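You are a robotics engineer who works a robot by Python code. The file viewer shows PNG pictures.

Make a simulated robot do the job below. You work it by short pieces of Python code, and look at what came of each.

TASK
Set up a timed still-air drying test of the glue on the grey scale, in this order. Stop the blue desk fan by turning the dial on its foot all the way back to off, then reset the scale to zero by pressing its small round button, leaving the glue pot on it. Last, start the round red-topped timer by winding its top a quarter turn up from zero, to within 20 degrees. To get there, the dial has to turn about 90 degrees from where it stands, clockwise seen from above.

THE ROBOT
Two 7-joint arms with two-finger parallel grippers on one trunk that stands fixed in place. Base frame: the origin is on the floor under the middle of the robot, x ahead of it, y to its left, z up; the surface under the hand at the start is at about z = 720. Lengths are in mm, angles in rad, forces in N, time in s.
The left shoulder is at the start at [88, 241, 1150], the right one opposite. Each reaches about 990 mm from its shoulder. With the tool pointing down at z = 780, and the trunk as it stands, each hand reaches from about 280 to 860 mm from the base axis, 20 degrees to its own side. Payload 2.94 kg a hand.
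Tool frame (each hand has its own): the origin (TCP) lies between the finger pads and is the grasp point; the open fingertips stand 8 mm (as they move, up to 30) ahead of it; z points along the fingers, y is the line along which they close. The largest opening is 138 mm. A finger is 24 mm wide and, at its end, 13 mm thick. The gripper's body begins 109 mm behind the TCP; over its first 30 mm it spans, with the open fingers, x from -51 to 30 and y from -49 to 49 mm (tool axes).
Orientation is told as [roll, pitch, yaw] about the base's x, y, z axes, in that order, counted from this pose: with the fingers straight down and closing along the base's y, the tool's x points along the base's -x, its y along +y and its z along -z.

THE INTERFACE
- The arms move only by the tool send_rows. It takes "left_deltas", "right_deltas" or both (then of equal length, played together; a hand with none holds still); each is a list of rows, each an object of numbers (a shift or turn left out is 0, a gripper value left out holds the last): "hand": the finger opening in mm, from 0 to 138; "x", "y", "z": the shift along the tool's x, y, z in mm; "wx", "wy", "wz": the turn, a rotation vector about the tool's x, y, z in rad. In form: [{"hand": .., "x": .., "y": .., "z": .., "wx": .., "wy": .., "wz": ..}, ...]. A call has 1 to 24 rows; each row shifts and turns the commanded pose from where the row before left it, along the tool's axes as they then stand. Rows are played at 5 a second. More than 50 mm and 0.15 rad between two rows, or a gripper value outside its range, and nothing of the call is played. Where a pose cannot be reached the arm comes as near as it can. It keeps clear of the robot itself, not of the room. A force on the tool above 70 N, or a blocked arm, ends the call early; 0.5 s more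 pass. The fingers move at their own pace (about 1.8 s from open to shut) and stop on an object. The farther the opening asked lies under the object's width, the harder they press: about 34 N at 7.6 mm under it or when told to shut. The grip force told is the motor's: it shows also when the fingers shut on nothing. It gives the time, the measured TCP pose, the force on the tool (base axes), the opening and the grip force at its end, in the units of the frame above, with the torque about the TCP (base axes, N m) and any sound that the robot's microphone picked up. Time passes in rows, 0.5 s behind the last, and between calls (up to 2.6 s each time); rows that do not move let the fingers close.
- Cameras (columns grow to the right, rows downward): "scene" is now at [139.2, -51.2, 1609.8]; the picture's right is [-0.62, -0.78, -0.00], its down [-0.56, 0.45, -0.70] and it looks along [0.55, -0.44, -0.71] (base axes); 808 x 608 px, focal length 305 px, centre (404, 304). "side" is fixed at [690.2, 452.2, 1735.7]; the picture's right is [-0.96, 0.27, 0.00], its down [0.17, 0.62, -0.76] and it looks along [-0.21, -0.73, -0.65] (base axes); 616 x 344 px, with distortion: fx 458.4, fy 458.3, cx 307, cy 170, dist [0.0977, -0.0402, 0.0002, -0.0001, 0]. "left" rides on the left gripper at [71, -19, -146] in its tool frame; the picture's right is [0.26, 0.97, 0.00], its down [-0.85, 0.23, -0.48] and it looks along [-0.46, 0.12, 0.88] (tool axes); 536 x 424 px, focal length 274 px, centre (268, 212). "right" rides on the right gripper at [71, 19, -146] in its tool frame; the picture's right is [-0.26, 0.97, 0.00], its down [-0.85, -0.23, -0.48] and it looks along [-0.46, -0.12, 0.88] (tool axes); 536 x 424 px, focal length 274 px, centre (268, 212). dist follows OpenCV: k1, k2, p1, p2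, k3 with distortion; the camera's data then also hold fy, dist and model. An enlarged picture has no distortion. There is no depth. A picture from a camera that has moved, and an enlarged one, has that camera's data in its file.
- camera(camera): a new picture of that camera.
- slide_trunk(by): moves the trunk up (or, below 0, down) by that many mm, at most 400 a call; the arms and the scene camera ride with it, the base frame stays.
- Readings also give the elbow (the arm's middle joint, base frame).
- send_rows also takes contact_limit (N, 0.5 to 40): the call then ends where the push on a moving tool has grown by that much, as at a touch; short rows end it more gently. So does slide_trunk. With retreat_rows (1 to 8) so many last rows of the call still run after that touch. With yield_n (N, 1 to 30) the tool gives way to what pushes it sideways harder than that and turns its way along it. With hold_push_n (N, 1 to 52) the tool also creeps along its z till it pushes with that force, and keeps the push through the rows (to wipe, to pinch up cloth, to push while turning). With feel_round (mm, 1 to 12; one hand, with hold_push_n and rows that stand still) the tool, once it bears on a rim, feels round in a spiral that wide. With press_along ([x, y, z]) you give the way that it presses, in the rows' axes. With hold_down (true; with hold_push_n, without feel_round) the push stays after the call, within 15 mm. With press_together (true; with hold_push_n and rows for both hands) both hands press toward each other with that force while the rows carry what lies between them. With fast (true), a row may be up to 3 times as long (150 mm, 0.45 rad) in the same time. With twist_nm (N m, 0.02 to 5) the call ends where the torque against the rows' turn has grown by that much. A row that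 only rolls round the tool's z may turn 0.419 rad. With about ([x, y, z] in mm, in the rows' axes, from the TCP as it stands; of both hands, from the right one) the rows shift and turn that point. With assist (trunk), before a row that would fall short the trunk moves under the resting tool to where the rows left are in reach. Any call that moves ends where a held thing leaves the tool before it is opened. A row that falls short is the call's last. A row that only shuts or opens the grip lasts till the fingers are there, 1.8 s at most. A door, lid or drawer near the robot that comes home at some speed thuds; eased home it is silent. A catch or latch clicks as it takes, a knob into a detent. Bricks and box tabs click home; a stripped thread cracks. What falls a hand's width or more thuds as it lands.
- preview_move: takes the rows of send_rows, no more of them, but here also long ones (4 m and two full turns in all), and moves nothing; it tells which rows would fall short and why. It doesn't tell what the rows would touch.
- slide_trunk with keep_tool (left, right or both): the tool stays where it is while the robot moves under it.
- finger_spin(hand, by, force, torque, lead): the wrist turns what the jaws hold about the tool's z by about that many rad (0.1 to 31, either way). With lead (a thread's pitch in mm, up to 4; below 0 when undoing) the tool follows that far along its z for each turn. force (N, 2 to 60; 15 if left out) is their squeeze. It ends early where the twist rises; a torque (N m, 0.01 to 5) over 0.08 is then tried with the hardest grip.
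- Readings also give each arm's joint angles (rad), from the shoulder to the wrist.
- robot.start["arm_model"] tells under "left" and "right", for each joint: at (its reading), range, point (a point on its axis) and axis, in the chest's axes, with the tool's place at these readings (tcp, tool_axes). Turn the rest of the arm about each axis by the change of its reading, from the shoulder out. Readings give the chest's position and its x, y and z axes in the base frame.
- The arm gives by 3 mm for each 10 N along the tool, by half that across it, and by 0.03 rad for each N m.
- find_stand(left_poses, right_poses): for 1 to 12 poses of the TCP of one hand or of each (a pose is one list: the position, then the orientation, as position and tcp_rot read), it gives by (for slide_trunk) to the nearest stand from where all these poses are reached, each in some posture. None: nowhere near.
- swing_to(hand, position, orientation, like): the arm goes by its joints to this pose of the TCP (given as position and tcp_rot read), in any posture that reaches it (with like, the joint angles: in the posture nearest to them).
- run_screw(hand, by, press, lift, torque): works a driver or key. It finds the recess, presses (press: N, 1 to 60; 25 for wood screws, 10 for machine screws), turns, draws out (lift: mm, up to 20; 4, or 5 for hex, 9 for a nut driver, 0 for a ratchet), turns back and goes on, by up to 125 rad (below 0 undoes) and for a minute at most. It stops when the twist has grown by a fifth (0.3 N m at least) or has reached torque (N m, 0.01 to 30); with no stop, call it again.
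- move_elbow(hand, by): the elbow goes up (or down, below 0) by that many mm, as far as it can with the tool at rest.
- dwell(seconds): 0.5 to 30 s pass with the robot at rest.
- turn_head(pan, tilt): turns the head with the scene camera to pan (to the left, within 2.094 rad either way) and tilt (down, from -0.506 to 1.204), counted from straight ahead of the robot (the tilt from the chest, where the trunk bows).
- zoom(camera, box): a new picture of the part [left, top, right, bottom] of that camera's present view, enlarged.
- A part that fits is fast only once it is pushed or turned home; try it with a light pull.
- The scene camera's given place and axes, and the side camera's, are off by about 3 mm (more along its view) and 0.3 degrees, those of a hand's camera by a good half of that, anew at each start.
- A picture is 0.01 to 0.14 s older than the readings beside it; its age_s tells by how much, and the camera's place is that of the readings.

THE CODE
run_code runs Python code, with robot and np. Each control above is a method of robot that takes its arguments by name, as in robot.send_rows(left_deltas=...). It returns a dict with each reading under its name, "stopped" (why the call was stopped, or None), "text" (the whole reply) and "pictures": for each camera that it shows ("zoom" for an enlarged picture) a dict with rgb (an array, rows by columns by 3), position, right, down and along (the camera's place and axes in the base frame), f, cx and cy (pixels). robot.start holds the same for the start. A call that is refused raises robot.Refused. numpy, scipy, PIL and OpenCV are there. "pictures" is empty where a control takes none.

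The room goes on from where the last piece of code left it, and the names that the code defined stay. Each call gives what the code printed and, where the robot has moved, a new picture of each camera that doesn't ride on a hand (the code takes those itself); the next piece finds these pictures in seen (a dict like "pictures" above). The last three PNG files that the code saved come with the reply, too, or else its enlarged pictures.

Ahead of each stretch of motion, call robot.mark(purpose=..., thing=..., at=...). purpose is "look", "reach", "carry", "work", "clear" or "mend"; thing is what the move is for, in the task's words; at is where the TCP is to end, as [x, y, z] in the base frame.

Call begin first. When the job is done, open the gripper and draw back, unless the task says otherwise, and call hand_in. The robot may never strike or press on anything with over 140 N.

Request:
begin()

```text
The code runs in /workdir/runs/start0.
time: 0.0
left_position: [506.4, -61.5, 1098.9]
left_tcp_rot: [0.0, 0.0, 0.002]
left_wrist_force: [0.4, 0.3, -0.2]
left_moment: [0.02, -0.02, 0.01]
left_opening: 138.0
left_grasp_force: 0.1
left_joint angles: [1.817, 0.543, -0.908, 1.78, 1.847, -1.913, 1.703]
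left_elbow: [451.6, 270.4, 1228.6]
right_position: [63.1, -689.8, 1127.5]
right_tcp_rot: [0.0, 0.0, 0.0]
right_wrist_force: [0.1, 0.3, 0.0]
right_moment: [0.0, -0.03, 0.03]
right_opening: 138.0
right_grasp_force: 0.0
right_joint angles: [2.295, 0.983, 1.236, 1.95, 0.904, 1.492, 0.553]
right_elbow: [311.2, -432.8, 1389.8]
trunk travel left (down, up): [-300.0, 434.0]
chest position: [44.3, -1.0, 1131.1]
chest axes: [[0.9926, 0.0002, -0.1217], [-0.0002, 1.0, 0.0004], [0.1217, -0.0004, 0.9926]]
head pan, tilt: [-0.675, 0.794]
at 0 s; pictures: scene, side
```

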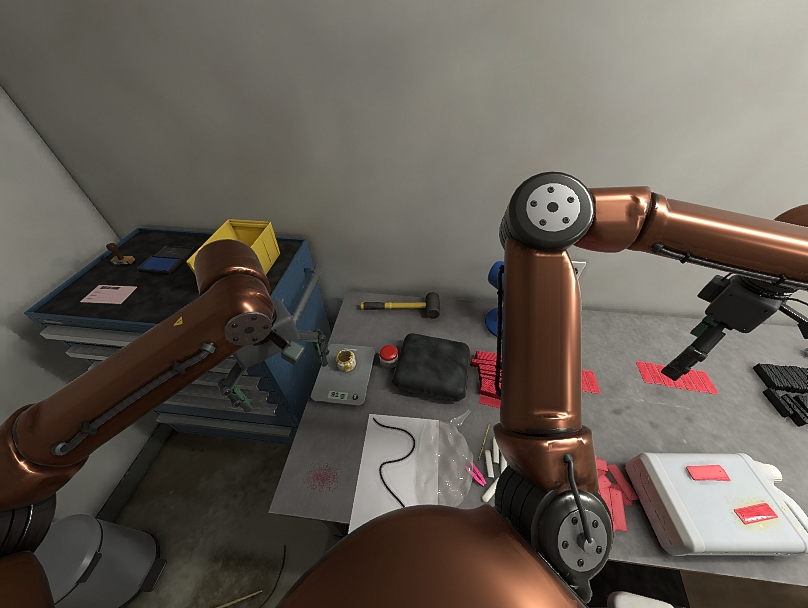

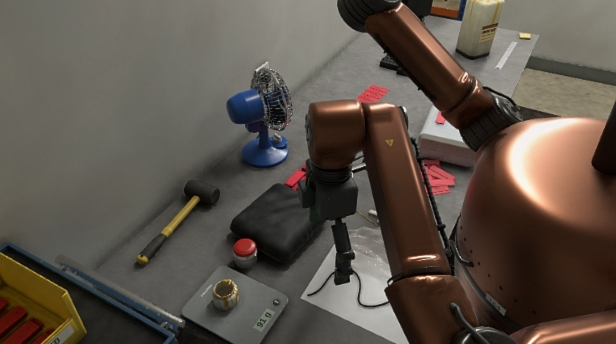

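```python
import numpy as np, json
from PIL import Image
print(robot.start.keys())
for k,v in robot.start.items():
    if k not in('pictures','text'): print(k, v)
for c,p in robot.start['pictures'].items():
    print(c,{k:v for k,v in p.items() if k!='rgb'})
z=robot.zoom(camera='side',box=[220,50,330,180])
z=robot.zoom(camera='side',box=[170,220,310,344])
z=robot.zoom(camera='scene',box=[300,320,420,420])
```

```text
dict_keys(['stopped', 'text', 'time', 'left_position', 'left_tcp_rot', 'left_wrist_force', 'left_moment', 'left_opening', 'left_grasp_force', 'left_joint angles', 'left_elbow', 'right_position', 'right_tcp_rot', 'right_wrist_force', 'right_moment', 'right_opening', 'right_grasp_force', 'right_joint angles', 'right_elbow', 'trunk travel left (down, up)', 'chest position', 'chest axes', 'head pan, tilt', 'pictures', 'arm_model'])
stopped None
time 0.0
left_position [506.4, -61.5, 1098.9]
left_tcp_rot [0.0, 0.0, 0.002]
left_wrist_force [0.4, 0.3, -0.2]
left_moment [0.02, -0.02, 0.01]
left_opening 138.0
left_grasp_force 0.1
left_joint angles [1.817, 0.543, -0.908, 1.78, 1.847, -1.913, 1.703]
left_elbow [451.6, 270.4, 1228.6]
right_position [63.1, -689.8, 1127.5]
right_tcp_rot [0.0, 0.0, 0.0]
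right_wrist_force [0.1, 0.3, 0.0]
right_moment [0.0, -0.03, 0.03]
right_opening 138.0
right_grasp_force 0.0
right_joint angles [2.295, 0.983, 1.236, 1.95, 0.904, 1.492, 0.553]
right_elbow [311.2, -432.8, 1389.8]
trunk travel left (down, up) [-300.0, 434.0]
chest position [44.3, -1.0, 1131.1]
chest axes [[0.9926, 0.0002, -0.1217], [-0.0002, 1.0, 0.0004], [0.1217, -0.0004, 0.9926]]
head pan, tilt [-0.675, 0.794]
arm_model {'left': {'at': [1.81724, 0.54262, -0.90792, 1.78041, 1.84621, -1.91271, 1.70327], 'range': [[-1.15192, 2.96706], [-0.40143, 2.56563], [-2.56563, 2.56563], [0.03491, 2.51327], [-2.86234, 2.86234], [-2.00713, 2.00713], [-3.00197, 3.00197]], 'point': [[20.0, 175.4, -3.0], [41.2, 241.3, 23.0], [146.9, 259.3, 56.4], [394.6, 271.9, 146.7], [406.0, 167.5, 193.6], [432.1, -60.5, 276.3], [438.7, -60.6, 221.7]], 'axis': [[0.0001, -0.9555, -0.2951], [-0.2443, -0.2862, 0.9265], [-0.9413, -0.1596, -0.2975], [0.336, -0.3559, -0.8721], [0.1633, 0.9339, -0.3182], [-0.984, 0.1309, -0.1207], [-0.1217, 0.0004, 0.9926]], 'slides': [False, False, False, False, False, False, False], 'tcp': [463.3, -60.6, 21.2], 'tool_axes': [[-0.9926, -0.0012, -0.1217], [-0.0012, 1.0, -0.0005], [0.1217, -0.0004, -0.9926]]}, 'right': {'at': [2.29511, 0.98314, 1.23552, 1.94901, 0.90408, 1.49208, 0.55397], 'range': [[-1.15192, 2.96706], [-0.40143, 2.56563], [-2.56563, 2.56563], [0.03491, 2.51327], [-2.86234, 2.86234], [-2.00713, 2.00713], [-3.00197, 3.00197]], 'point': [[20.0, -174.5, -2.8], [36.3, -237.7, 31.9], [101.5, -288.3, 108.0], [232.7, -430.0, 288.1], [150.0, -510.0, 288.9], [-11.3, -689.0, 250.6], [-4.7, -689.0, 196.0]], 'axis': [[-0.0002, -0.9552, 0.2959], [0.6628, -0.2217, -0.7152], [0.5807, -0.4509, 0.6779], [0.4704, -0.4939, -0.7314], [-0.832, -0.5245, -0.1809], [0.5221, -0.8504, 0.0645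], [0.1217, -0.0006, -0.9926]], 'slides': [False, False, False, False, False, False, False], 'tcp': [19.9, -689.1, -4.5], 'tool_axes': [[-0.9926, -0.0001, -0.1217], [0.0, 1.0, -0.0006], [0.1217, -0.0006, -0.9926]]}}
scene {'position': array([ 139.2,  -51.2, 1609.8]), 'right': array([-6.249e-01, -7.807e-01, -1.000e-04]), 'down': array([-0.5567,  0.4457, -0.701 ]), 'along': array([ 0.5474, -0.438 , -0.7131]), 'f': 305.0, 'cx': 404.0, 'cy': 304.0, 'age_s': 0.048}
right {'position': array([  -6.7, -670.8, 1273.2]), 'right': array([ 2.623e-01,  9.649e-01, -2.000e-04]), 'down': array([ 0.8493, -0.2308,  0.4747]), 'along': array([ 0.4581, -0.1248, -0.8801]), 'f': 273.8, 'cx': 268.0, 'cy': 212.0, 'age_s': 0.055}
left {'position': array([ 436.8,  -80.6, 1245.8]), 'right': array([-2.635e-01,  9.646e-01, -6.000e-04]), 'down': array([0.8486, 0.2322, 0.4753]), 'along': array([ 0.4586,  0.1248, -0.8798]), 'f': 273.8, 'cx': 268.0, 'cy': 212.0, 'age_s': 0.052}
side {'position': array([ 690.2,  452.2, 1735.7]), 'right': array([-0.9627,  0.2707,  0.    ]), 'down': array([ 0.1749,  0.6221, -0.7632]), 'along': array([-0.2066, -0.7347, -0.6462]), 'f': 458.4, 'cx': 307.0, 'cy': 170.0, 'fy': 458.3, 'dist': array([ 0.0977, -0.0402,  0.0002, -0.0001,  0.    ]), 'model': 'radial', 'age_s': 0.036}
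at 3 s; pictures: 002_zoom.png, 003_zoom.png, 004_zoom.png
```

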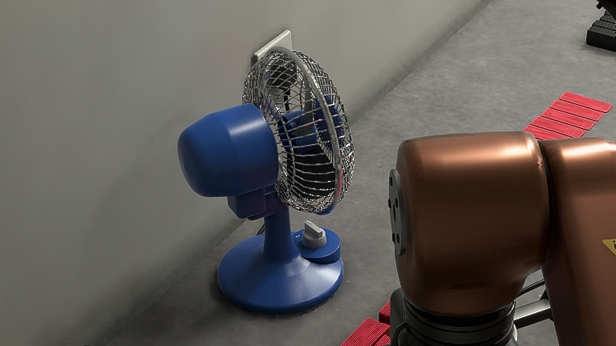

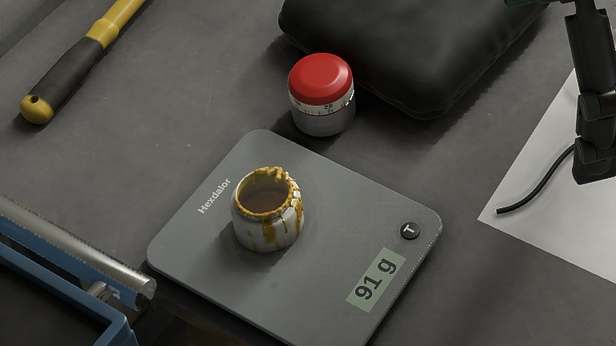

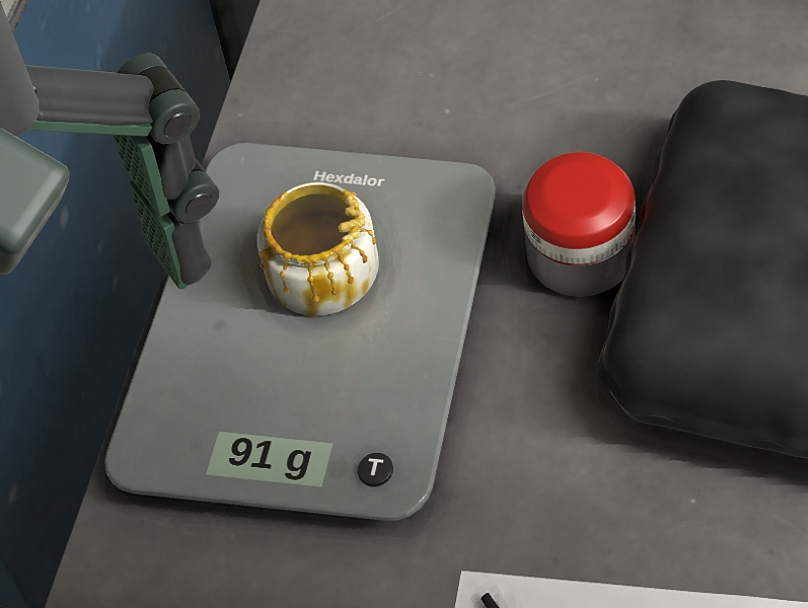

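```python
P={}
for c in ['left','right']:
    r=robot.camera(camera=c); P[c]=r['pictures'][c]
    Image.fromarray(P[c]['rgb']).resize((1072,848),Image.LANCZOS).save(f'{c}0.png')
z=robot.zoom(camera='side',box=[250,115,310,160])
Image.fromarray(z['pictures']['zoom']['rgb']).save('dial.png')
print({k:v for k,v in z['pictures']['zoom'].items() if k!='rgb'})
```

```text
{'position': array([ 690.2,  452.2, 1735.7]), 'right': array([-0.9627,  0.2707,  0.    ]), 'down': array([ 0.1749,  0.6221, -0.7632]), 'along': array([-0.2066, -0.7347, -0.6462]), 'f': 3530.8, 'cx': 515.5, 'cy': 423.2, 'age_s': 0.049}
at 8 s; pictures: left0.png, right0.png, dial.png
```

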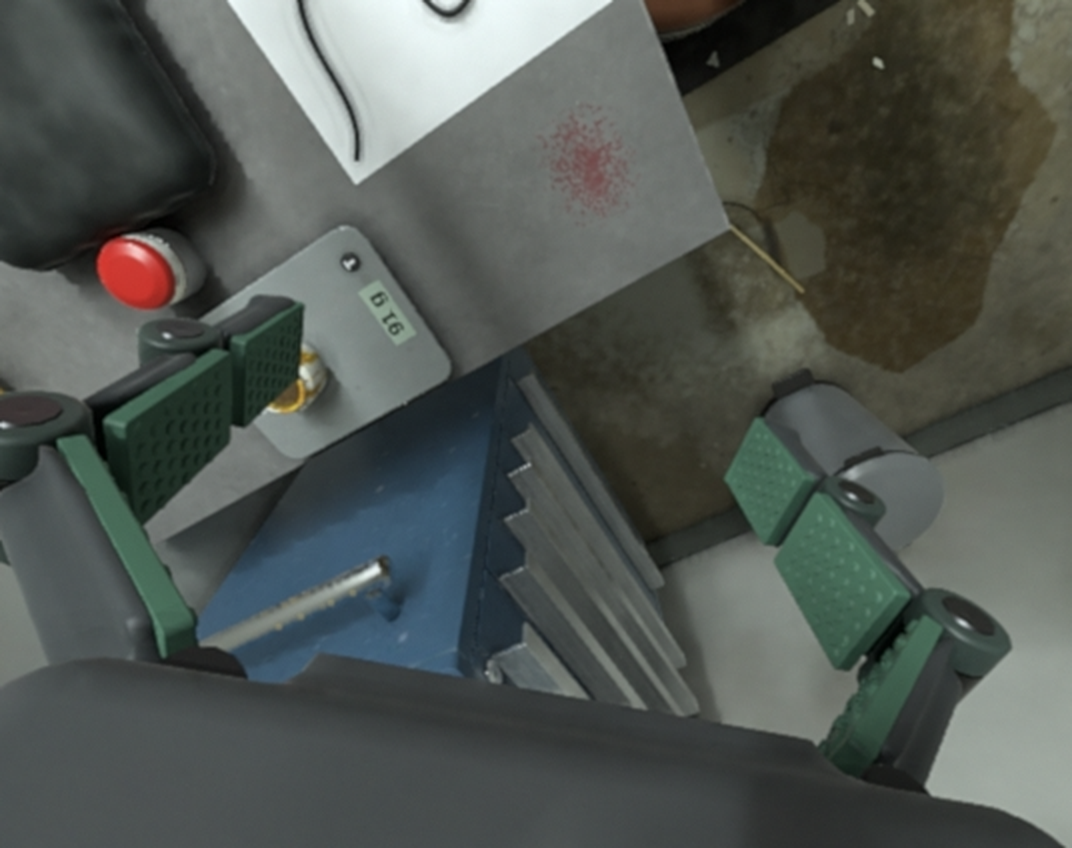

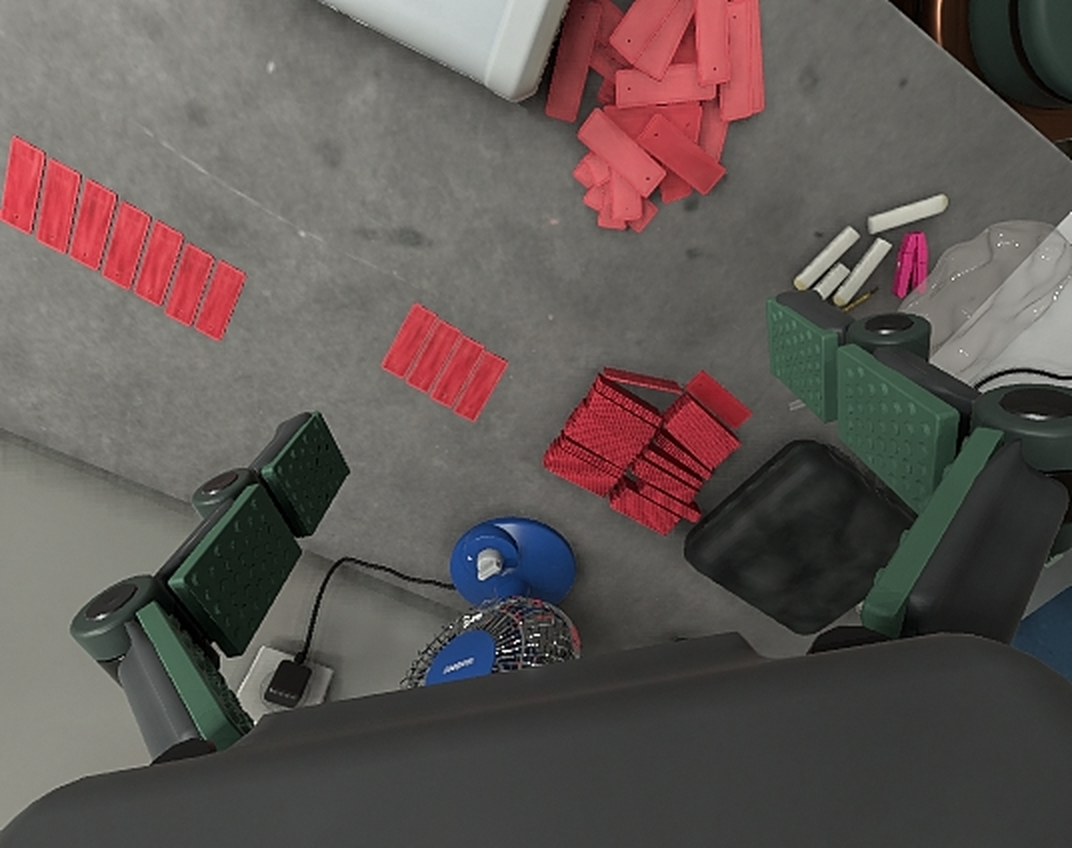

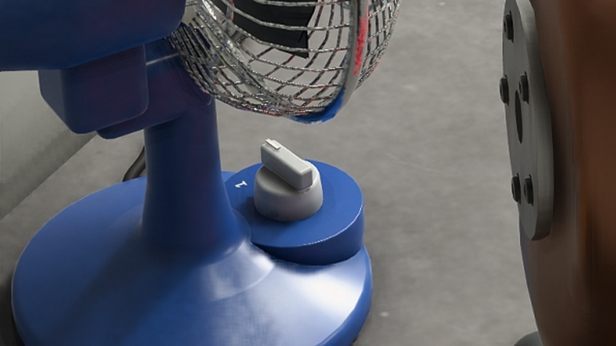

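```python
Z={}
def zm(name,cam,box):
    z=robot.zoom(camera=cam,box=box)['pictures']['zoom']; Z[name]=z
    Image.fromarray(z['rgb']).save(name+'.png')
    print(name,z['rgb'].shape,{k:v for k,v in z.items() if k!='rgb'})
    return z
zm('r_dial','right',[215,255,295,315])
zm('r_fan','right',[180,240,320,350])
zm('s_fan','side',[200,55,320,175])
```

```text
r_dial (424, 536, 3) {'position': array([  -5.7, -671.7, 1275.8]), 'right': array([2.617e-01, 9.652e-01, 5.000e-04]), 'down': array([ 0.8487, -0.2303,  0.476 ]), 'along': array([ 0.4595, -0.1241, -0.8794]), 'f': 1834.4, 'cx': 355.1, 'cy': -277.1, 'age_s': 0.036}
r_fan (424, 536, 3) {'position': array([  -5.7, -671.7, 1275.8]), 'right': array([2.617e-01, 9.652e-01, 5.000e-04]), 'down': array([ 0.8487, -0.2303,  0.476 ]), 'along': array([ 0.4595, -0.1241, -0.8794]), 'f': 1048.2, 'cx': 336.9, 'cy': -105.8, 'age_s': 0.039}
s_fan (346, 616, 3) {'position': array([ 690.2,  452.2, 1735.7]), 'right': array([-0.9627,  0.2707,  0.    ]), 'down': array([ 0.1749,  0.6221, -0.7632]), 'along': array([-0.2066, -0.7347, -0.6462]), 'f': 1331.5, 'cx': 443.6, 'cy': 332.0, 'age_s': 0.034}
at 11 s; pictures: r_dial.png, r_fan.png, s_fan.png
```

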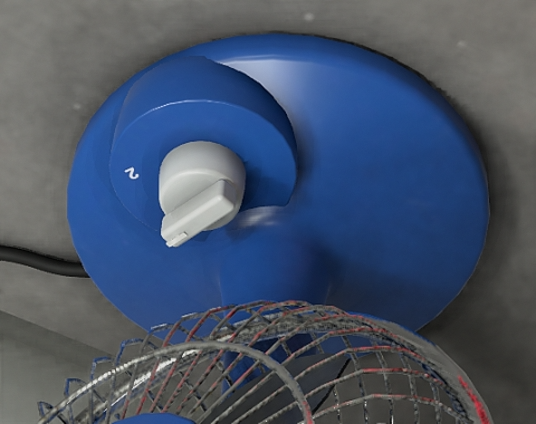

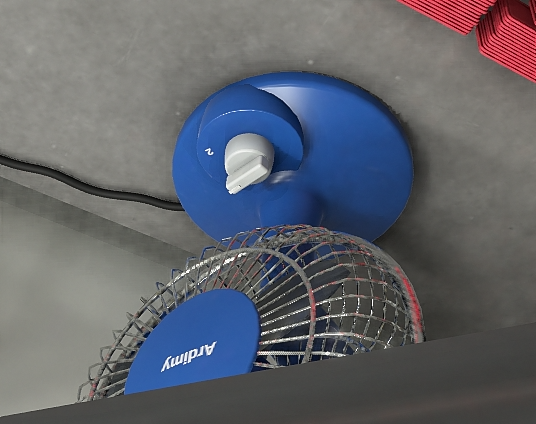

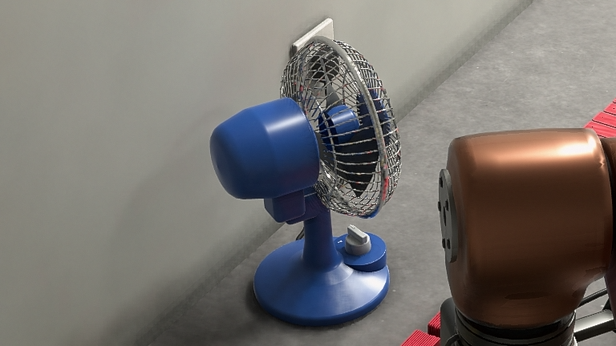

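```python
def ray(p,u,v):
    d=p['along']+p['right']*(u-p['cx'])/p['f']+p['down']*(v-p['cy'])/p.get('fy',p['f'])
    return np.array(p['position'],float),d/np.linalg.norm(d)
def tri(*obs):
    A=np.zeros((3,3));b=np.zeros(3);rs=[]
    for p,u,v in obs:
        o,d=ray(p,u,v);M=np.eye(3)-np.outer(d,d);A+=M;b+=M@o;rs.append((o,M))
    x=np.linalg.solve(A,b)
    return x.round(1),[round(float(np.linalg.norm(M@(x-o))),1) for o,M in rs]
def onz(p,u,v,z):
    o,d=ray(p,u,v);return (o+d*(z-o[2])/d[2]).round(1)
def proj(p,X):
    d=np.array(X,float)-p['position'];w=d@p['along']
    return np.array([p['cx']+p['f']*(d@p['right'])/w,p['cy']+p['f']*(d@p['down'])/w])
def big(name,s=2):
    im=Image.fromarray(Z[name]['rgb']);im.resize((im.width*s,im.height*s),Image.BICUBIC).save(name+'.png')
zm('s_dial','side',[255,122,300,152]);big('s_dial')
zm('r_dial2','right',[225,262,265,298]);big('r_dial2')
zm('sc_fan','scene',[470,250,530,350]);
```

```text
s_dial (346, 616, 3) {'position': array([ 690.2,  452.2, 1735.7]), 'right': array([-0.9627,  0.2707,  0.    ]), 'down': array([ 0.1749,  0.6221, -0.7632]), 'along': array([-0.2066, -0.7347, -0.6462]), 'f': 5300.9, 'cx': 648.4, 'cy': 554.5, 'age_s': 0.034}
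r_dial2 (424, 536, 3) {'position': array([  -5.7, -671.7, 1275.8]), 'right': array([2.617e-01, 9.652e-01, 5.000e-04]), 'down': array([ 0.8487, -0.2303,  0.476 ]), 'along': array([ 0.4595, -0.1241, -0.8794]), 'f': 3224.7, 'cx': 538.9, 'cy': -588.9, 'age_s': 0.027}
sc_fan (608, 808, 3) {'position': array([ 139.2,  -51.3, 1609.8]), 'right': array([-6.251e-01, -7.806e-01, -1.000e-04]), 'down': array([-0.5566,  0.4458, -0.701 ]), 'along': array([ 0.5473, -0.4381, -0.7131]), 'f': 1854.4, 'cx': -179.7, 'cy': 328.3, 'age_s': 0.037}
at 16 s; pictures: s_dial.png, r_dial2.png, sc_fan.png
```

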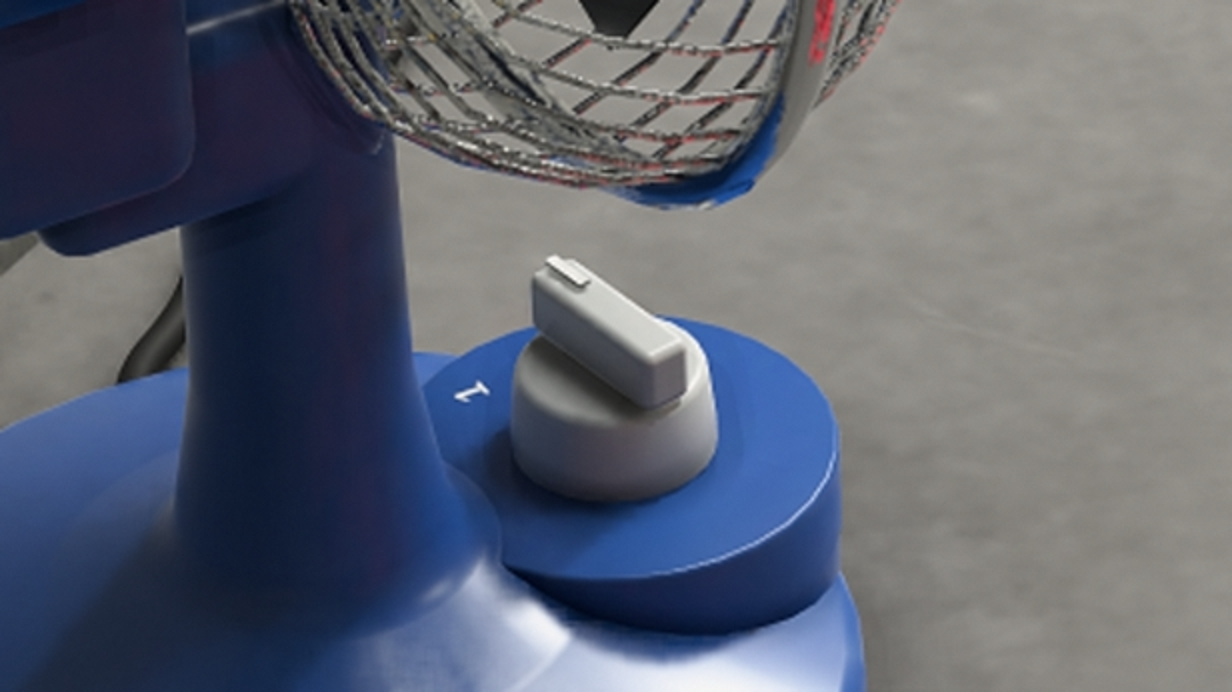

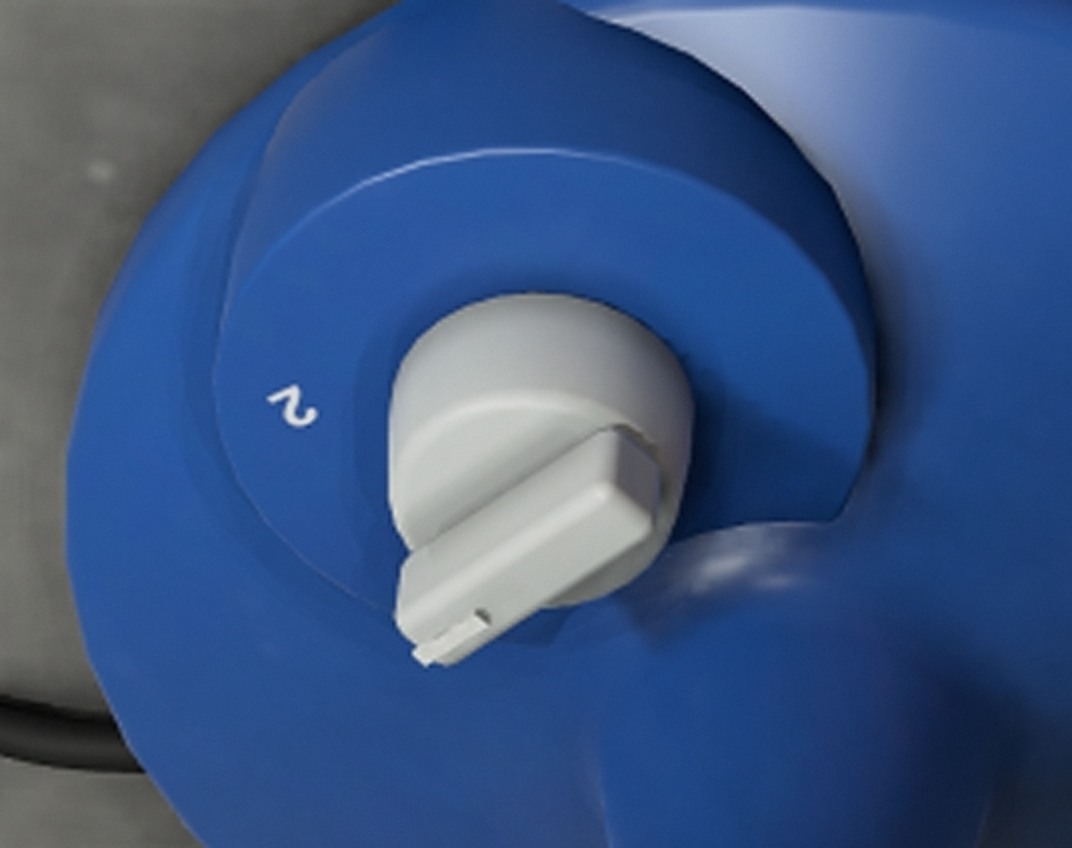

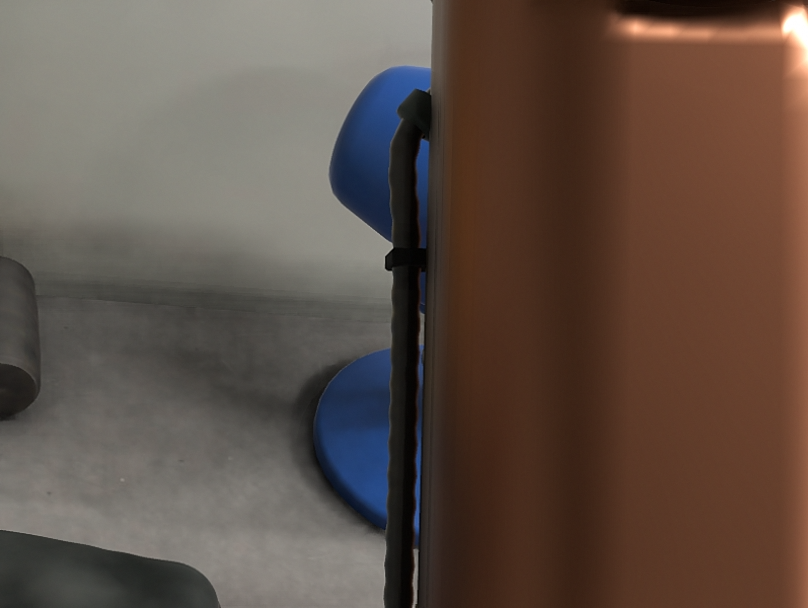

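```python
S=Z['s_dial'];R=Z['r_dial2']
def t2(a,b): return tri((S,a[0]/2,a[1]/2),(R,b[0]/2,b[1]/2))
print('mark tip',t2((553,259),(420,659)))
print('mark in',t2((582,281),(485,620)))
print('rear corner A',t2((648,357),(652,528)))
print('rear corner B',t2((680,335),(608,483)))
print('knob base ctr',t2((615,440),(542,410)))
for z in (760,765,770):
    print(z,'1',onz(S,472/2,392/2,z),'2',onz(R,293/2,407/2,z))
# cage
F=Z['s_fan'];G=Z['r_fan']
print('base centre', tri((F,321,281),(G,293,168)))
for pt in [(254,281),(389,275),(320,326)]: print(onz(F,*pt,728))
for pt in [(172,170),(414,170),(293,71)]: print(onz(G,*pt,728))
```

```text
mark tip (array([ 441. , -861.8,  781. ]), [1.8, 1.8])
mark in (array([ 437.9, -854. ,  781.2]), [1.4, 1.4])
rear corner A (array([ 432.1, -834.5,  779.4]), [1.4, 1.4])
rear corner B (array([ 425.8, -837.6,  779.4]), [0.6, 0.6])
knob base ctr (array([ 435.2, -849. ,  754.1]), [1.6, 1.6])
760 1 [ 454.7 -857.   760. ] 2 [ 424.7 -873.4  760. ]
765 1 [ 455.9 -850.3  765. ] 2 [ 420.5 -871.4  765. ]
770 1 [ 457.1 -843.6  770. ] 2 [ 416.3 -869.5  770. ]
base centre (array([ 485.5, -836.2,  721.7]), [0.5, 0.5])
[ 565.7 -849.7  728. ]
[ 403.4 -816.5  728. ]
[ 505.2 -743.4  728. ]
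[ 460.3 -916.1  728. ]
[ 504.3 -754.3  728. ]
[ 399.9 -811.1  728. ]
at 16 s; pictures: none, as the robot has not moved
```

```python
from scipy.optimize import least_squares
def circ(c,r,n=(0,0,1),N=720):
    n=np.array(n,float);n/=np.linalg.norm(n);a=np.cross(n,[0,1,0]);a/=np.linalg.norm(a);b=np.cross(n,a)
    t=np.linspace(0,2*np.pi,N,endpoint=False)
    return np.array(c)+r*(np.outer(np.cos(t),a)+np.outer(np.sin(t),b))
def projs(p,X):
    d=np.array(X,float)-p['position'];w=d@p['along']
    return np.stack([p['cx']+p['f']*(d@p['right'])/w,p['cy']+p['f']*(d@p['down'])/w],-1)
def onplane(p,u,v,c,n):
    o,d=ray(p,u,v);return o+d*((c-o)@n)/(d@n)
def fitcirc(obs,x0,tilt=False):
    def res(x):
        n=np.array([x[4],x[5],1.]) if tilt else np.array([0,0,1.]);n/=np.linalg.norm(n)
        return [np.linalg.norm(onplane(p,u,v,x[:3],n)-x[:3])-x[3] for p,pts in obs for u,v in pts]
    s=least_squares(res,list(x0)+([0,0] if tilt else []));return s.x.round(2),np.round(np.std(s.fun),2)
h=lambda L:[(a/2,b/2) for a,b in L]
podS=h([(600,578),(650,576),(720,560),(780,530),(820,490),(838,440),(830,402),(800,365),(750,335),(690,318),(520,332),(470,350),(425,385)])
podR=h([(225,330),(260,255),(330,198),(420,160),(520,149),(620,158),(720,192),(800,250),(860,340),(870,420),(215,400),(240,490),(300,560),(380,610)])
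print(fitcirc([(S,podS),(R,podR)],[435,-849,755,35]))
print(fitcirc([(S,podS),(R,podR)],[435,-849,755,35],True))
kS=h([(512,445),(530,475),(570,495),(615,502),(660,494),(700,470),(718,435)])
kR=h([(392,390),(420,338),(470,305),(535,293),(600,303),(660,338),(692,400)])
print(fitcirc([(S,kS),(R,kR)],[435,-849,755,15]))
zm('s_d3','side',[245,110,305,170]);zm('r_d3','right',[220,255,290,310])
```

```text
(array([ 435.76, -849.47,  752.25,   34.66]), np.float64(1.53))
(array([ 4.3616e+02, -8.4977e+02,  7.5168e+02,  3.5040e+01,  4.0000e-02,
       -0.0000e+00]), np.float64(1.44))
(array([ 435.45, -848.89,  753.26,   15.45]), np.float64(1.32))
s_d3 (346, 616, 3) {'position': array([ 690.2,  452.2, 1735.7]), 'right': array([-0.9627,  0.2707,  0.    ]), 'down': array([ 0.1749,  0.6221, -0.7632]), 'along': array([-0.2066, -0.7347, -0.6462]), 'f': 2650.5, 'cx': 492.5, 'cy': 346.4, 'age_s': 0.026}
r_d3 (424, 536, 3) {'position': array([  -5.7, -671.7, 1275.8]), 'right': array([2.617e-01, 9.652e-01, 5.000e-04]), 'down': array([ 0.8487, -0.2303,  0.476 ]), 'along': array([ 0.4595, -0.1241, -0.8794]), 'f': 2096.5, 'cx': 367.5, 'cy': -327.8, 'age_s': 0.026}
at 19 s; pictures: s_d3.png, r_d3.png
```

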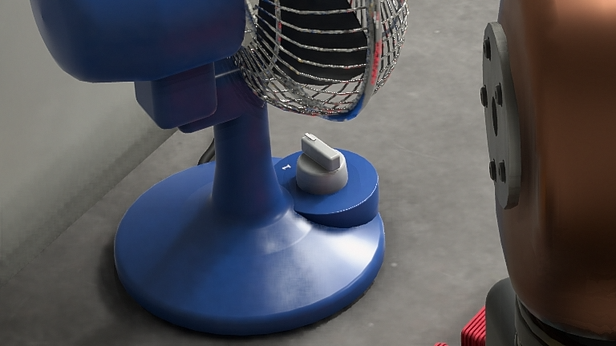

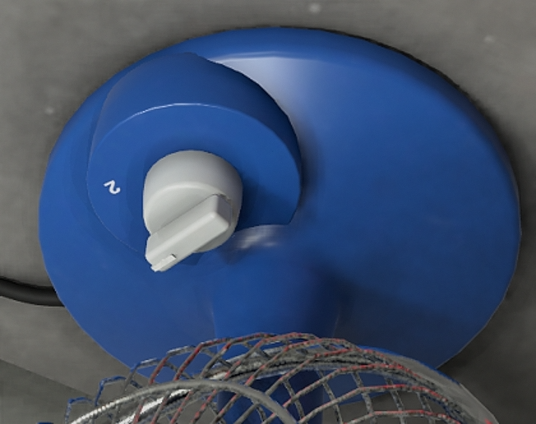

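```python
def fitz(p,pts,z):
    Q=np.array([onplane(p,u,v,np.array([0,0,z]),np.array([0,0,1.]))[:2] for u,v in pts])
    s=least_squares(lambda x:np.linalg.norm(Q-x[:2],axis=1)-x[2],[*Q.mean(0),20]);return s.x.round(1),np.std(s.fun).round(2)
ang=lambda d:round(float(np.degrees(np.arctan2(d[1],d[0]))),1)
cS,e=fitz(S,podS,752.5);cR,e2=fitz(R,podR,752.5);print(cS,e,cR,e2, fitz(S,kS,753),fitz(R,kR,753))
d=onz(S,472/2,392/2,752.5)[:2]-cS[:2];print('1',ang(d),np.linalg.norm(d))
d=onz(R,293/2,407/2,752.5)[:2]-cR[:2];print('2',ang(d),np.linalg.norm(d))
print('bar S',ang(onz(S,535/2,275/2,780)-onz(S,648/2,357/2,780)),ang(onz(S,575/2,260/2,780)-onz(S,680/2,335/2,780)))
print('bar R',ang(onz(R,450/2,662/2,780)-onz(R,652/2,530/2,780)),ang(onz(R,400/2,620/2,780)-onz(R,608/2,483/2,780)))
for q in [(450,662),(652,530),(400,620),(608,483)]:print(onz(R,q[0]/2,q[1]/2,779.5))
zm('s_cage','side',[222,58,300,138]);big('s_cage')
zm('r_cage','right',[195,285,300,350]);big('r_cage')
```

```text
[ 434.  -847.9   34.3] 0.21 [ 437.4 -850.6   34.9] 0.18 (array([ 434.2, -848.3,   15.9]), np.float64(0.19)) (array([ 437.7, -850.6,   16. ]), np.float64(0.06))
1 -45.5 26.941603515752377
2 -104.2 26.509243670840487
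bar S -65.0 -64.7
bar R -65.0 -65.0
[ 445.5 -861.1  779.5]
[ 433.7 -835.6  779.5]
[ 438.6 -864.3  779.5]
[ 426.4 -838.1  779.5]
s_cage (346, 616, 3) {'position': array([ 690.2,  452.2, 1735.7]), 'right': array([-0.9627,  0.2707,  0.    ]), 'down': array([ 0.1749,  0.6221, -0.7632]), 'along': array([-0.2066, -0.7347, -0.6462]), 'f': 1997.2, 'cx': 507.5, 'cy': 485.3, 'age_s': 0.041}
r_cage (424, 536, 3) {'position': array([  -5.7, -671.7, 1275.8]), 'right': array([2.617e-01, 9.652e-01, 5.000e-04]), 'down': array([ 0.8487, -0.2303,  0.476 ]), 'along': array([ 0.4595, -0.1241, -0.8794]), 'f': 1397.7, 'cx': 372.6, 'cy': -326.6, 'age_s': 0.044}
at 22 s; pictures: s_cage.png, r_cage.png
```

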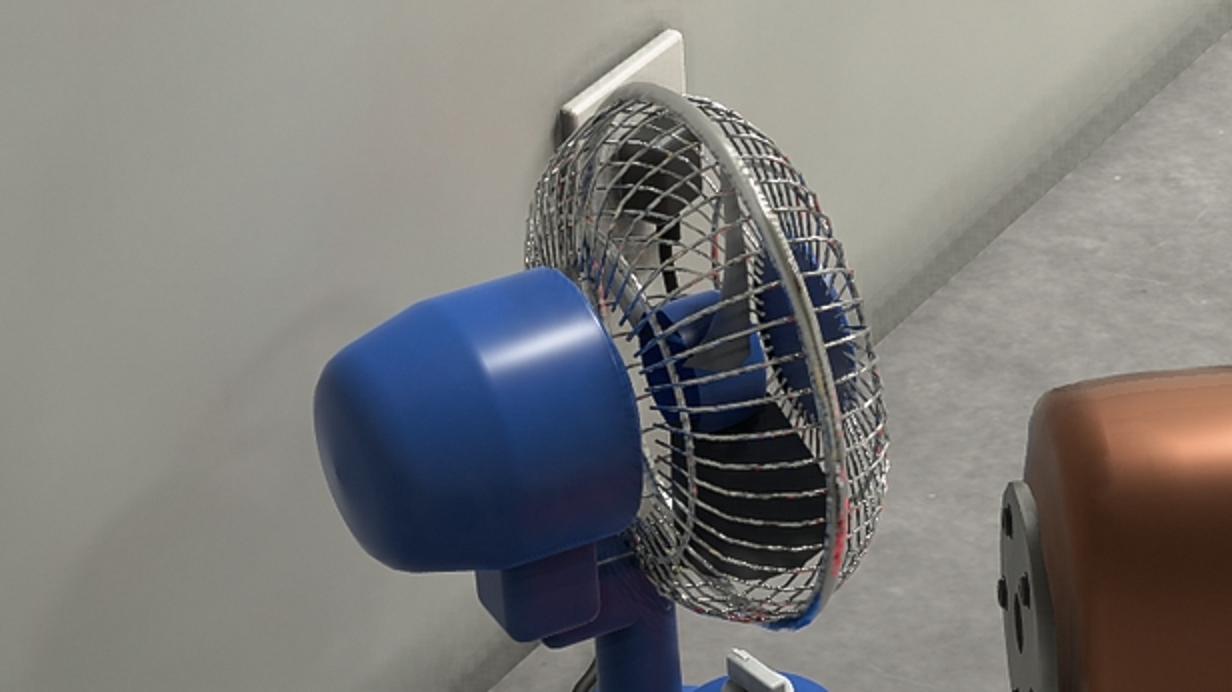

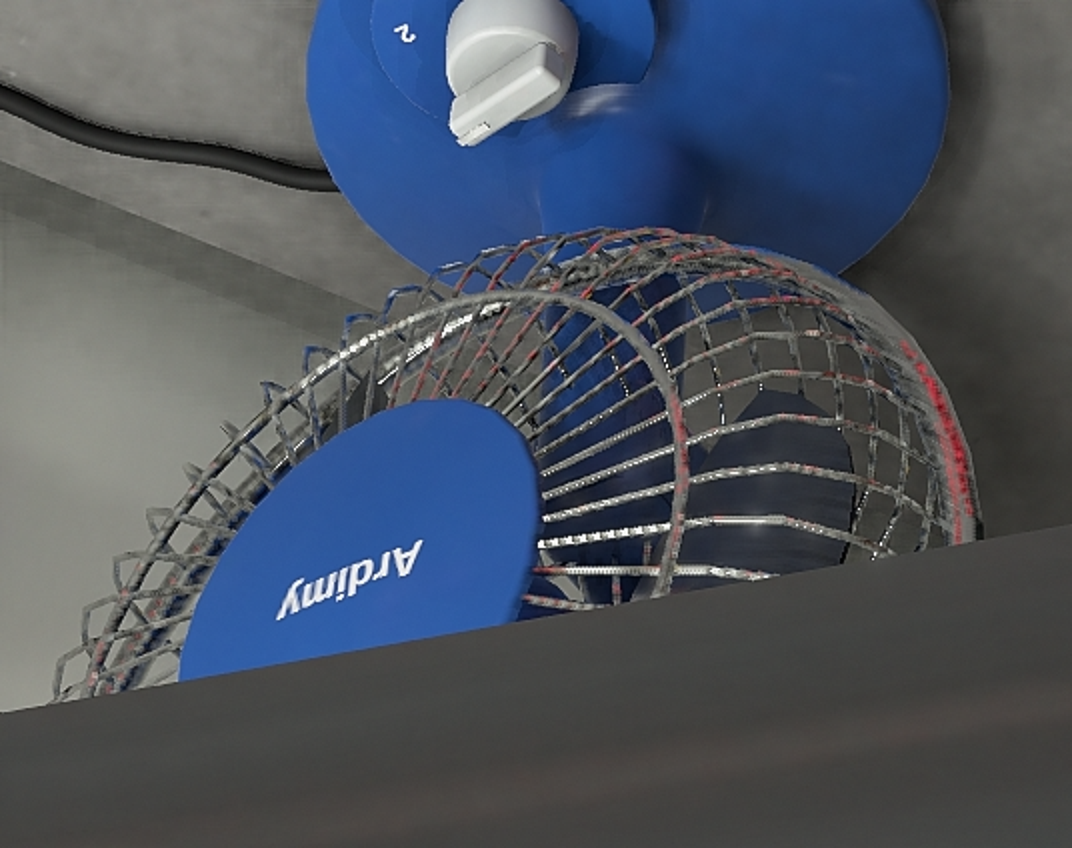

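```python
SC=Z['s_cage'];RC=Z['r_cage']
print('badge',tri((SC,808/2,335/2),(RC,355/2,585/2)))
rimS=h([(640,88),(700,125),(760,215),(810,320),(835,430),(840,510),(828,590),(790,622),(600,120)])
rimR=h([(962,520),(943,400),(890,328),(800,278),(620,268),(460,320),(310,420),(170,600)])
def d2(p,pts,C):
    q=projs(p,C);return [np.min(np.linalg.norm(q-np.array(t),axis=1))/p['f']*np.linalg.norm(C.mean(0)-p['position']) for t in pts]
def nv(a,e):return np.array([np.cos(a)*np.cos(e),np.sin(a)*np.cos(e),np.sin(e)])
def res(x):
    C=circ(x[:3],x[3],nv(x[4],x[5]),3000);return d2(SC,rimS,C)+d2(RC,rimR,C)
s=least_squares(res,[465,-850,940,100,np.radians(-140),0.1],diff_step=1e-3,x_scale=[10,10,10,10,.1,.1]);print(s.x.round(2),np.degrees(s.x[4:]),np.round(s.fun,1))
rim=s.x
badR=h([(182,670),(200,590),(260,490),(340,425),(430,400),(500,415),(535,470),(538,540),(520,615)])
badS=h([(780,245),(765,285),(775,350),(800,405),(835,420),(855,380),(845,310),(815,260)])
def res(x):
    C=circ(x[:3],x[3],nv(x[4],x[5]),3000);return d2(SC,badS,C)+d2(RC,badR,C)
s=least_squares(res,[445,-870,940,40,np.radians(-140),0.1],diff_step=1e-3,x_scale=[10,10,10,10,.1,.1]);print(s.x.round(2),np.degrees(s.x[4:]),np.round(s.fun,1))
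bad=s.x
ringR=h([(665,590),(682,450),(660,370),(600,315),(520,297),(420,315),(300,385),(200,490),(110,640)])
def res(x):
    n=nv(rim[4],rim[5]);C=circ(rim[:3]+n*x[0],x[1],n,3000);return d2(RC,ringR,C)
s=least_squares(res,[25,70],diff_step=1e-3);print(s.x.round(1),np.round(s.fun,1))
```

```text
badge (array([ 406.5, -856.9,  928.1]), [2.6, 2.6])
[ 447.52 -845.16  928.7   103.34   -2.87    0.  ] [-1.64724782e+02  1.50019399e-01] [0.6 0.8 1.4 1.1 0.7 0.5 1.9 1.8 0.1 0.7 1.1 0.3 2.8 2.9 0.4 1.9 0.5]
[ 4.0529e+02 -8.5612e+02  9.2882e+02  3.7920e+01 -2.9500e+00 -3.0000e-02] [-168.86628623   -1.71177538] [2.6 1.1 1.3 0.9 1.  2.1 1.8 1.9 0.4 0.2 1.1 1.1 0.5 1.3 1.5 0.  2.7]
[37.  65.3] [1.4 0.1 0.5 1.6 1.2 0.  0.8 0.6 1.6]
at 22 s; pictures: none, as the robot has not moved
```

```python
zm('sc_grip','scene',[640,250,808,400])
zm('s_grip','side',[270,150,400,300]);big('s_grip')
zm('sc_lg','scene',[190,270,350,430])
```

```text
sc_grip (608, 808, 3) {'position': array([ 139.2,  -51.3, 1609.8]), 'right': array([-6.251e-01, -7.806e-01, -1.000e-04]), 'down': array([-0.5566,  0.4458, -0.701 ]), 'along': array([ 0.5473, -0.4381, -0.7131]), 'f': 1236.3, 'cx': -829.5, 'cy': 218.9, 'age_s': 0.037}
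s_grip (346, 616, 3) {'position': array([ 690.2,  452.2, 1735.7]), 'right': array([-0.9627,  0.2707,  0.    ]), 'down': array([ 0.1749,  0.6221, -0.7632]), 'along': array([-0.2066, -0.7347, -0.6462]), 'f': 1065.9, 'cx': 243.2, 'cy': 46.4, 'age_s': 0.022}
sc_lg (608, 808, 3) {'position': array([ 139.2,  -51.3, 1609.8]), 'right': array([-6.251e-01, -7.806e-01, -1.000e-04]), 'down': array([-0.5566,  0.4458, -0.701 ]), 'along': array([ 0.5473, -0.4381, -0.7131]), 'f': 1159.0, 'cx': 913.2, 'cy': 129.2, 'age_s': 0.051}
at 26 s; pictures: sc_grip.png, s_grip.png, sc_lg.png
```

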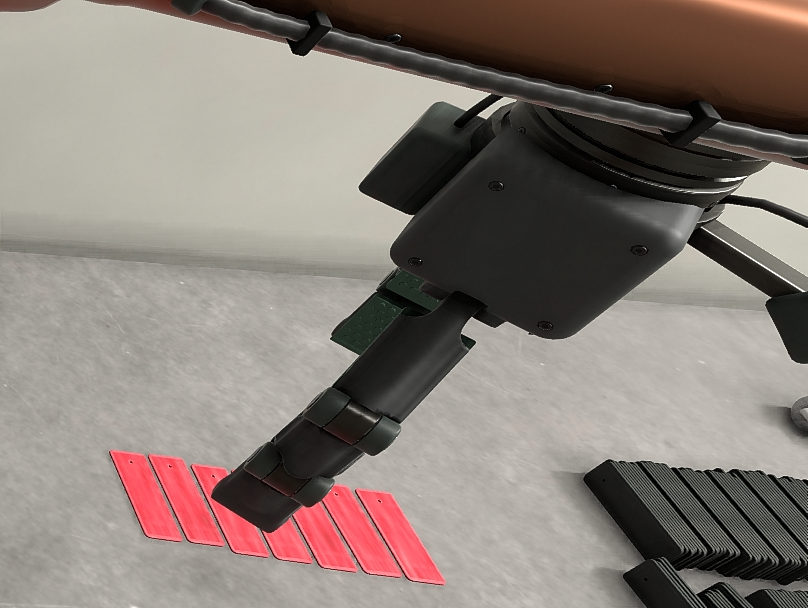

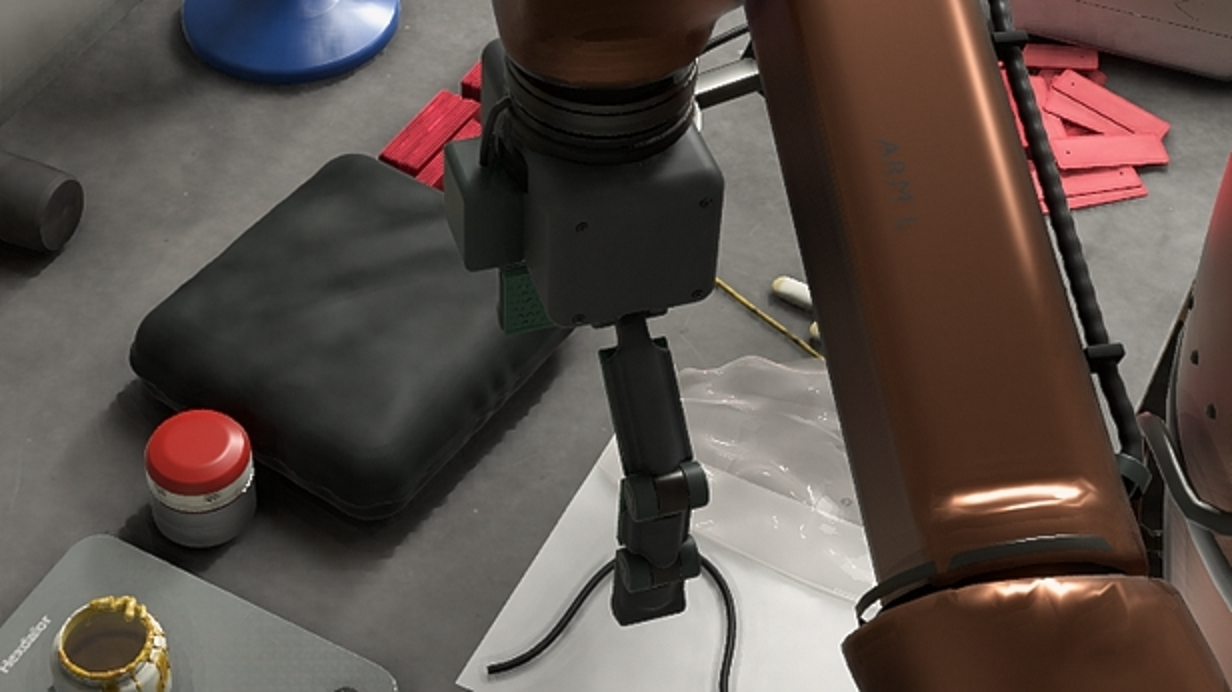

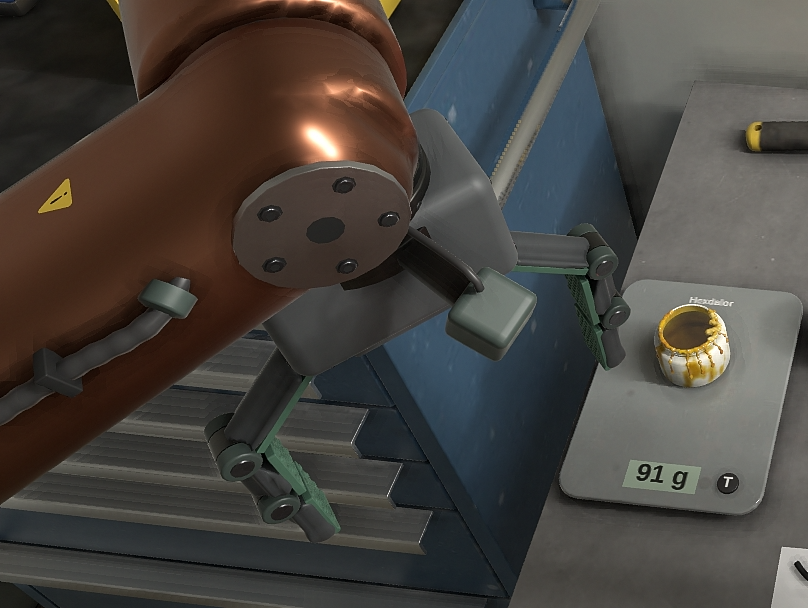

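```python
zm('s_tim','side',[222,230,270,275]);big('s_tim')
zm('sc_tim','scene',[368,336,412,376])
zm('l_tim','left',[35,100,115,165]);big('l_tim')
```

```text
s_tim (346, 616, 3) {'position': array([ 690.2,  452.2, 1735.7]), 'right': array([-0.9627,  0.2707,  0.    ]), 'down': array([ 0.1749,  0.6221, -0.7632]), 'along': array([-0.2066, -0.7347, -0.6462]), 'f': 3549.8, 'cx': 777.9, 'cy': -462.3, 'age_s': 0.04}
sc_tim (608, 808, 3) {'position': array([ 139.2,  -51.3, 1609.8]), 'right': array([-6.251e-01, -7.806e-01, -1.000e-04]), 'down': array([-0.5566,  0.4458, -0.701 ]), 'along': array([ 0.5473, -0.4381, -0.7131]), 'f': 4636.0, 'cx': 616.8, 'cy': -486.4, 'age_s': 0.049}
l_tim (424, 536, 3) {'position': array([ 436. ,  -80.5, 1246.8]), 'right': array([-0.265 ,  0.9642,  0.004 ]), 'down': array([0.8494, 0.2315, 0.4742]), 'along': array([ 0.4563,  0.1291, -0.8804]), 'f': 1786.0, 'cx': 1527.0, 'cy': 730.6, 'age_s': 0.054}
at 31 s; pictures: s_tim.png, sc_tim.png, l_tim.png
```

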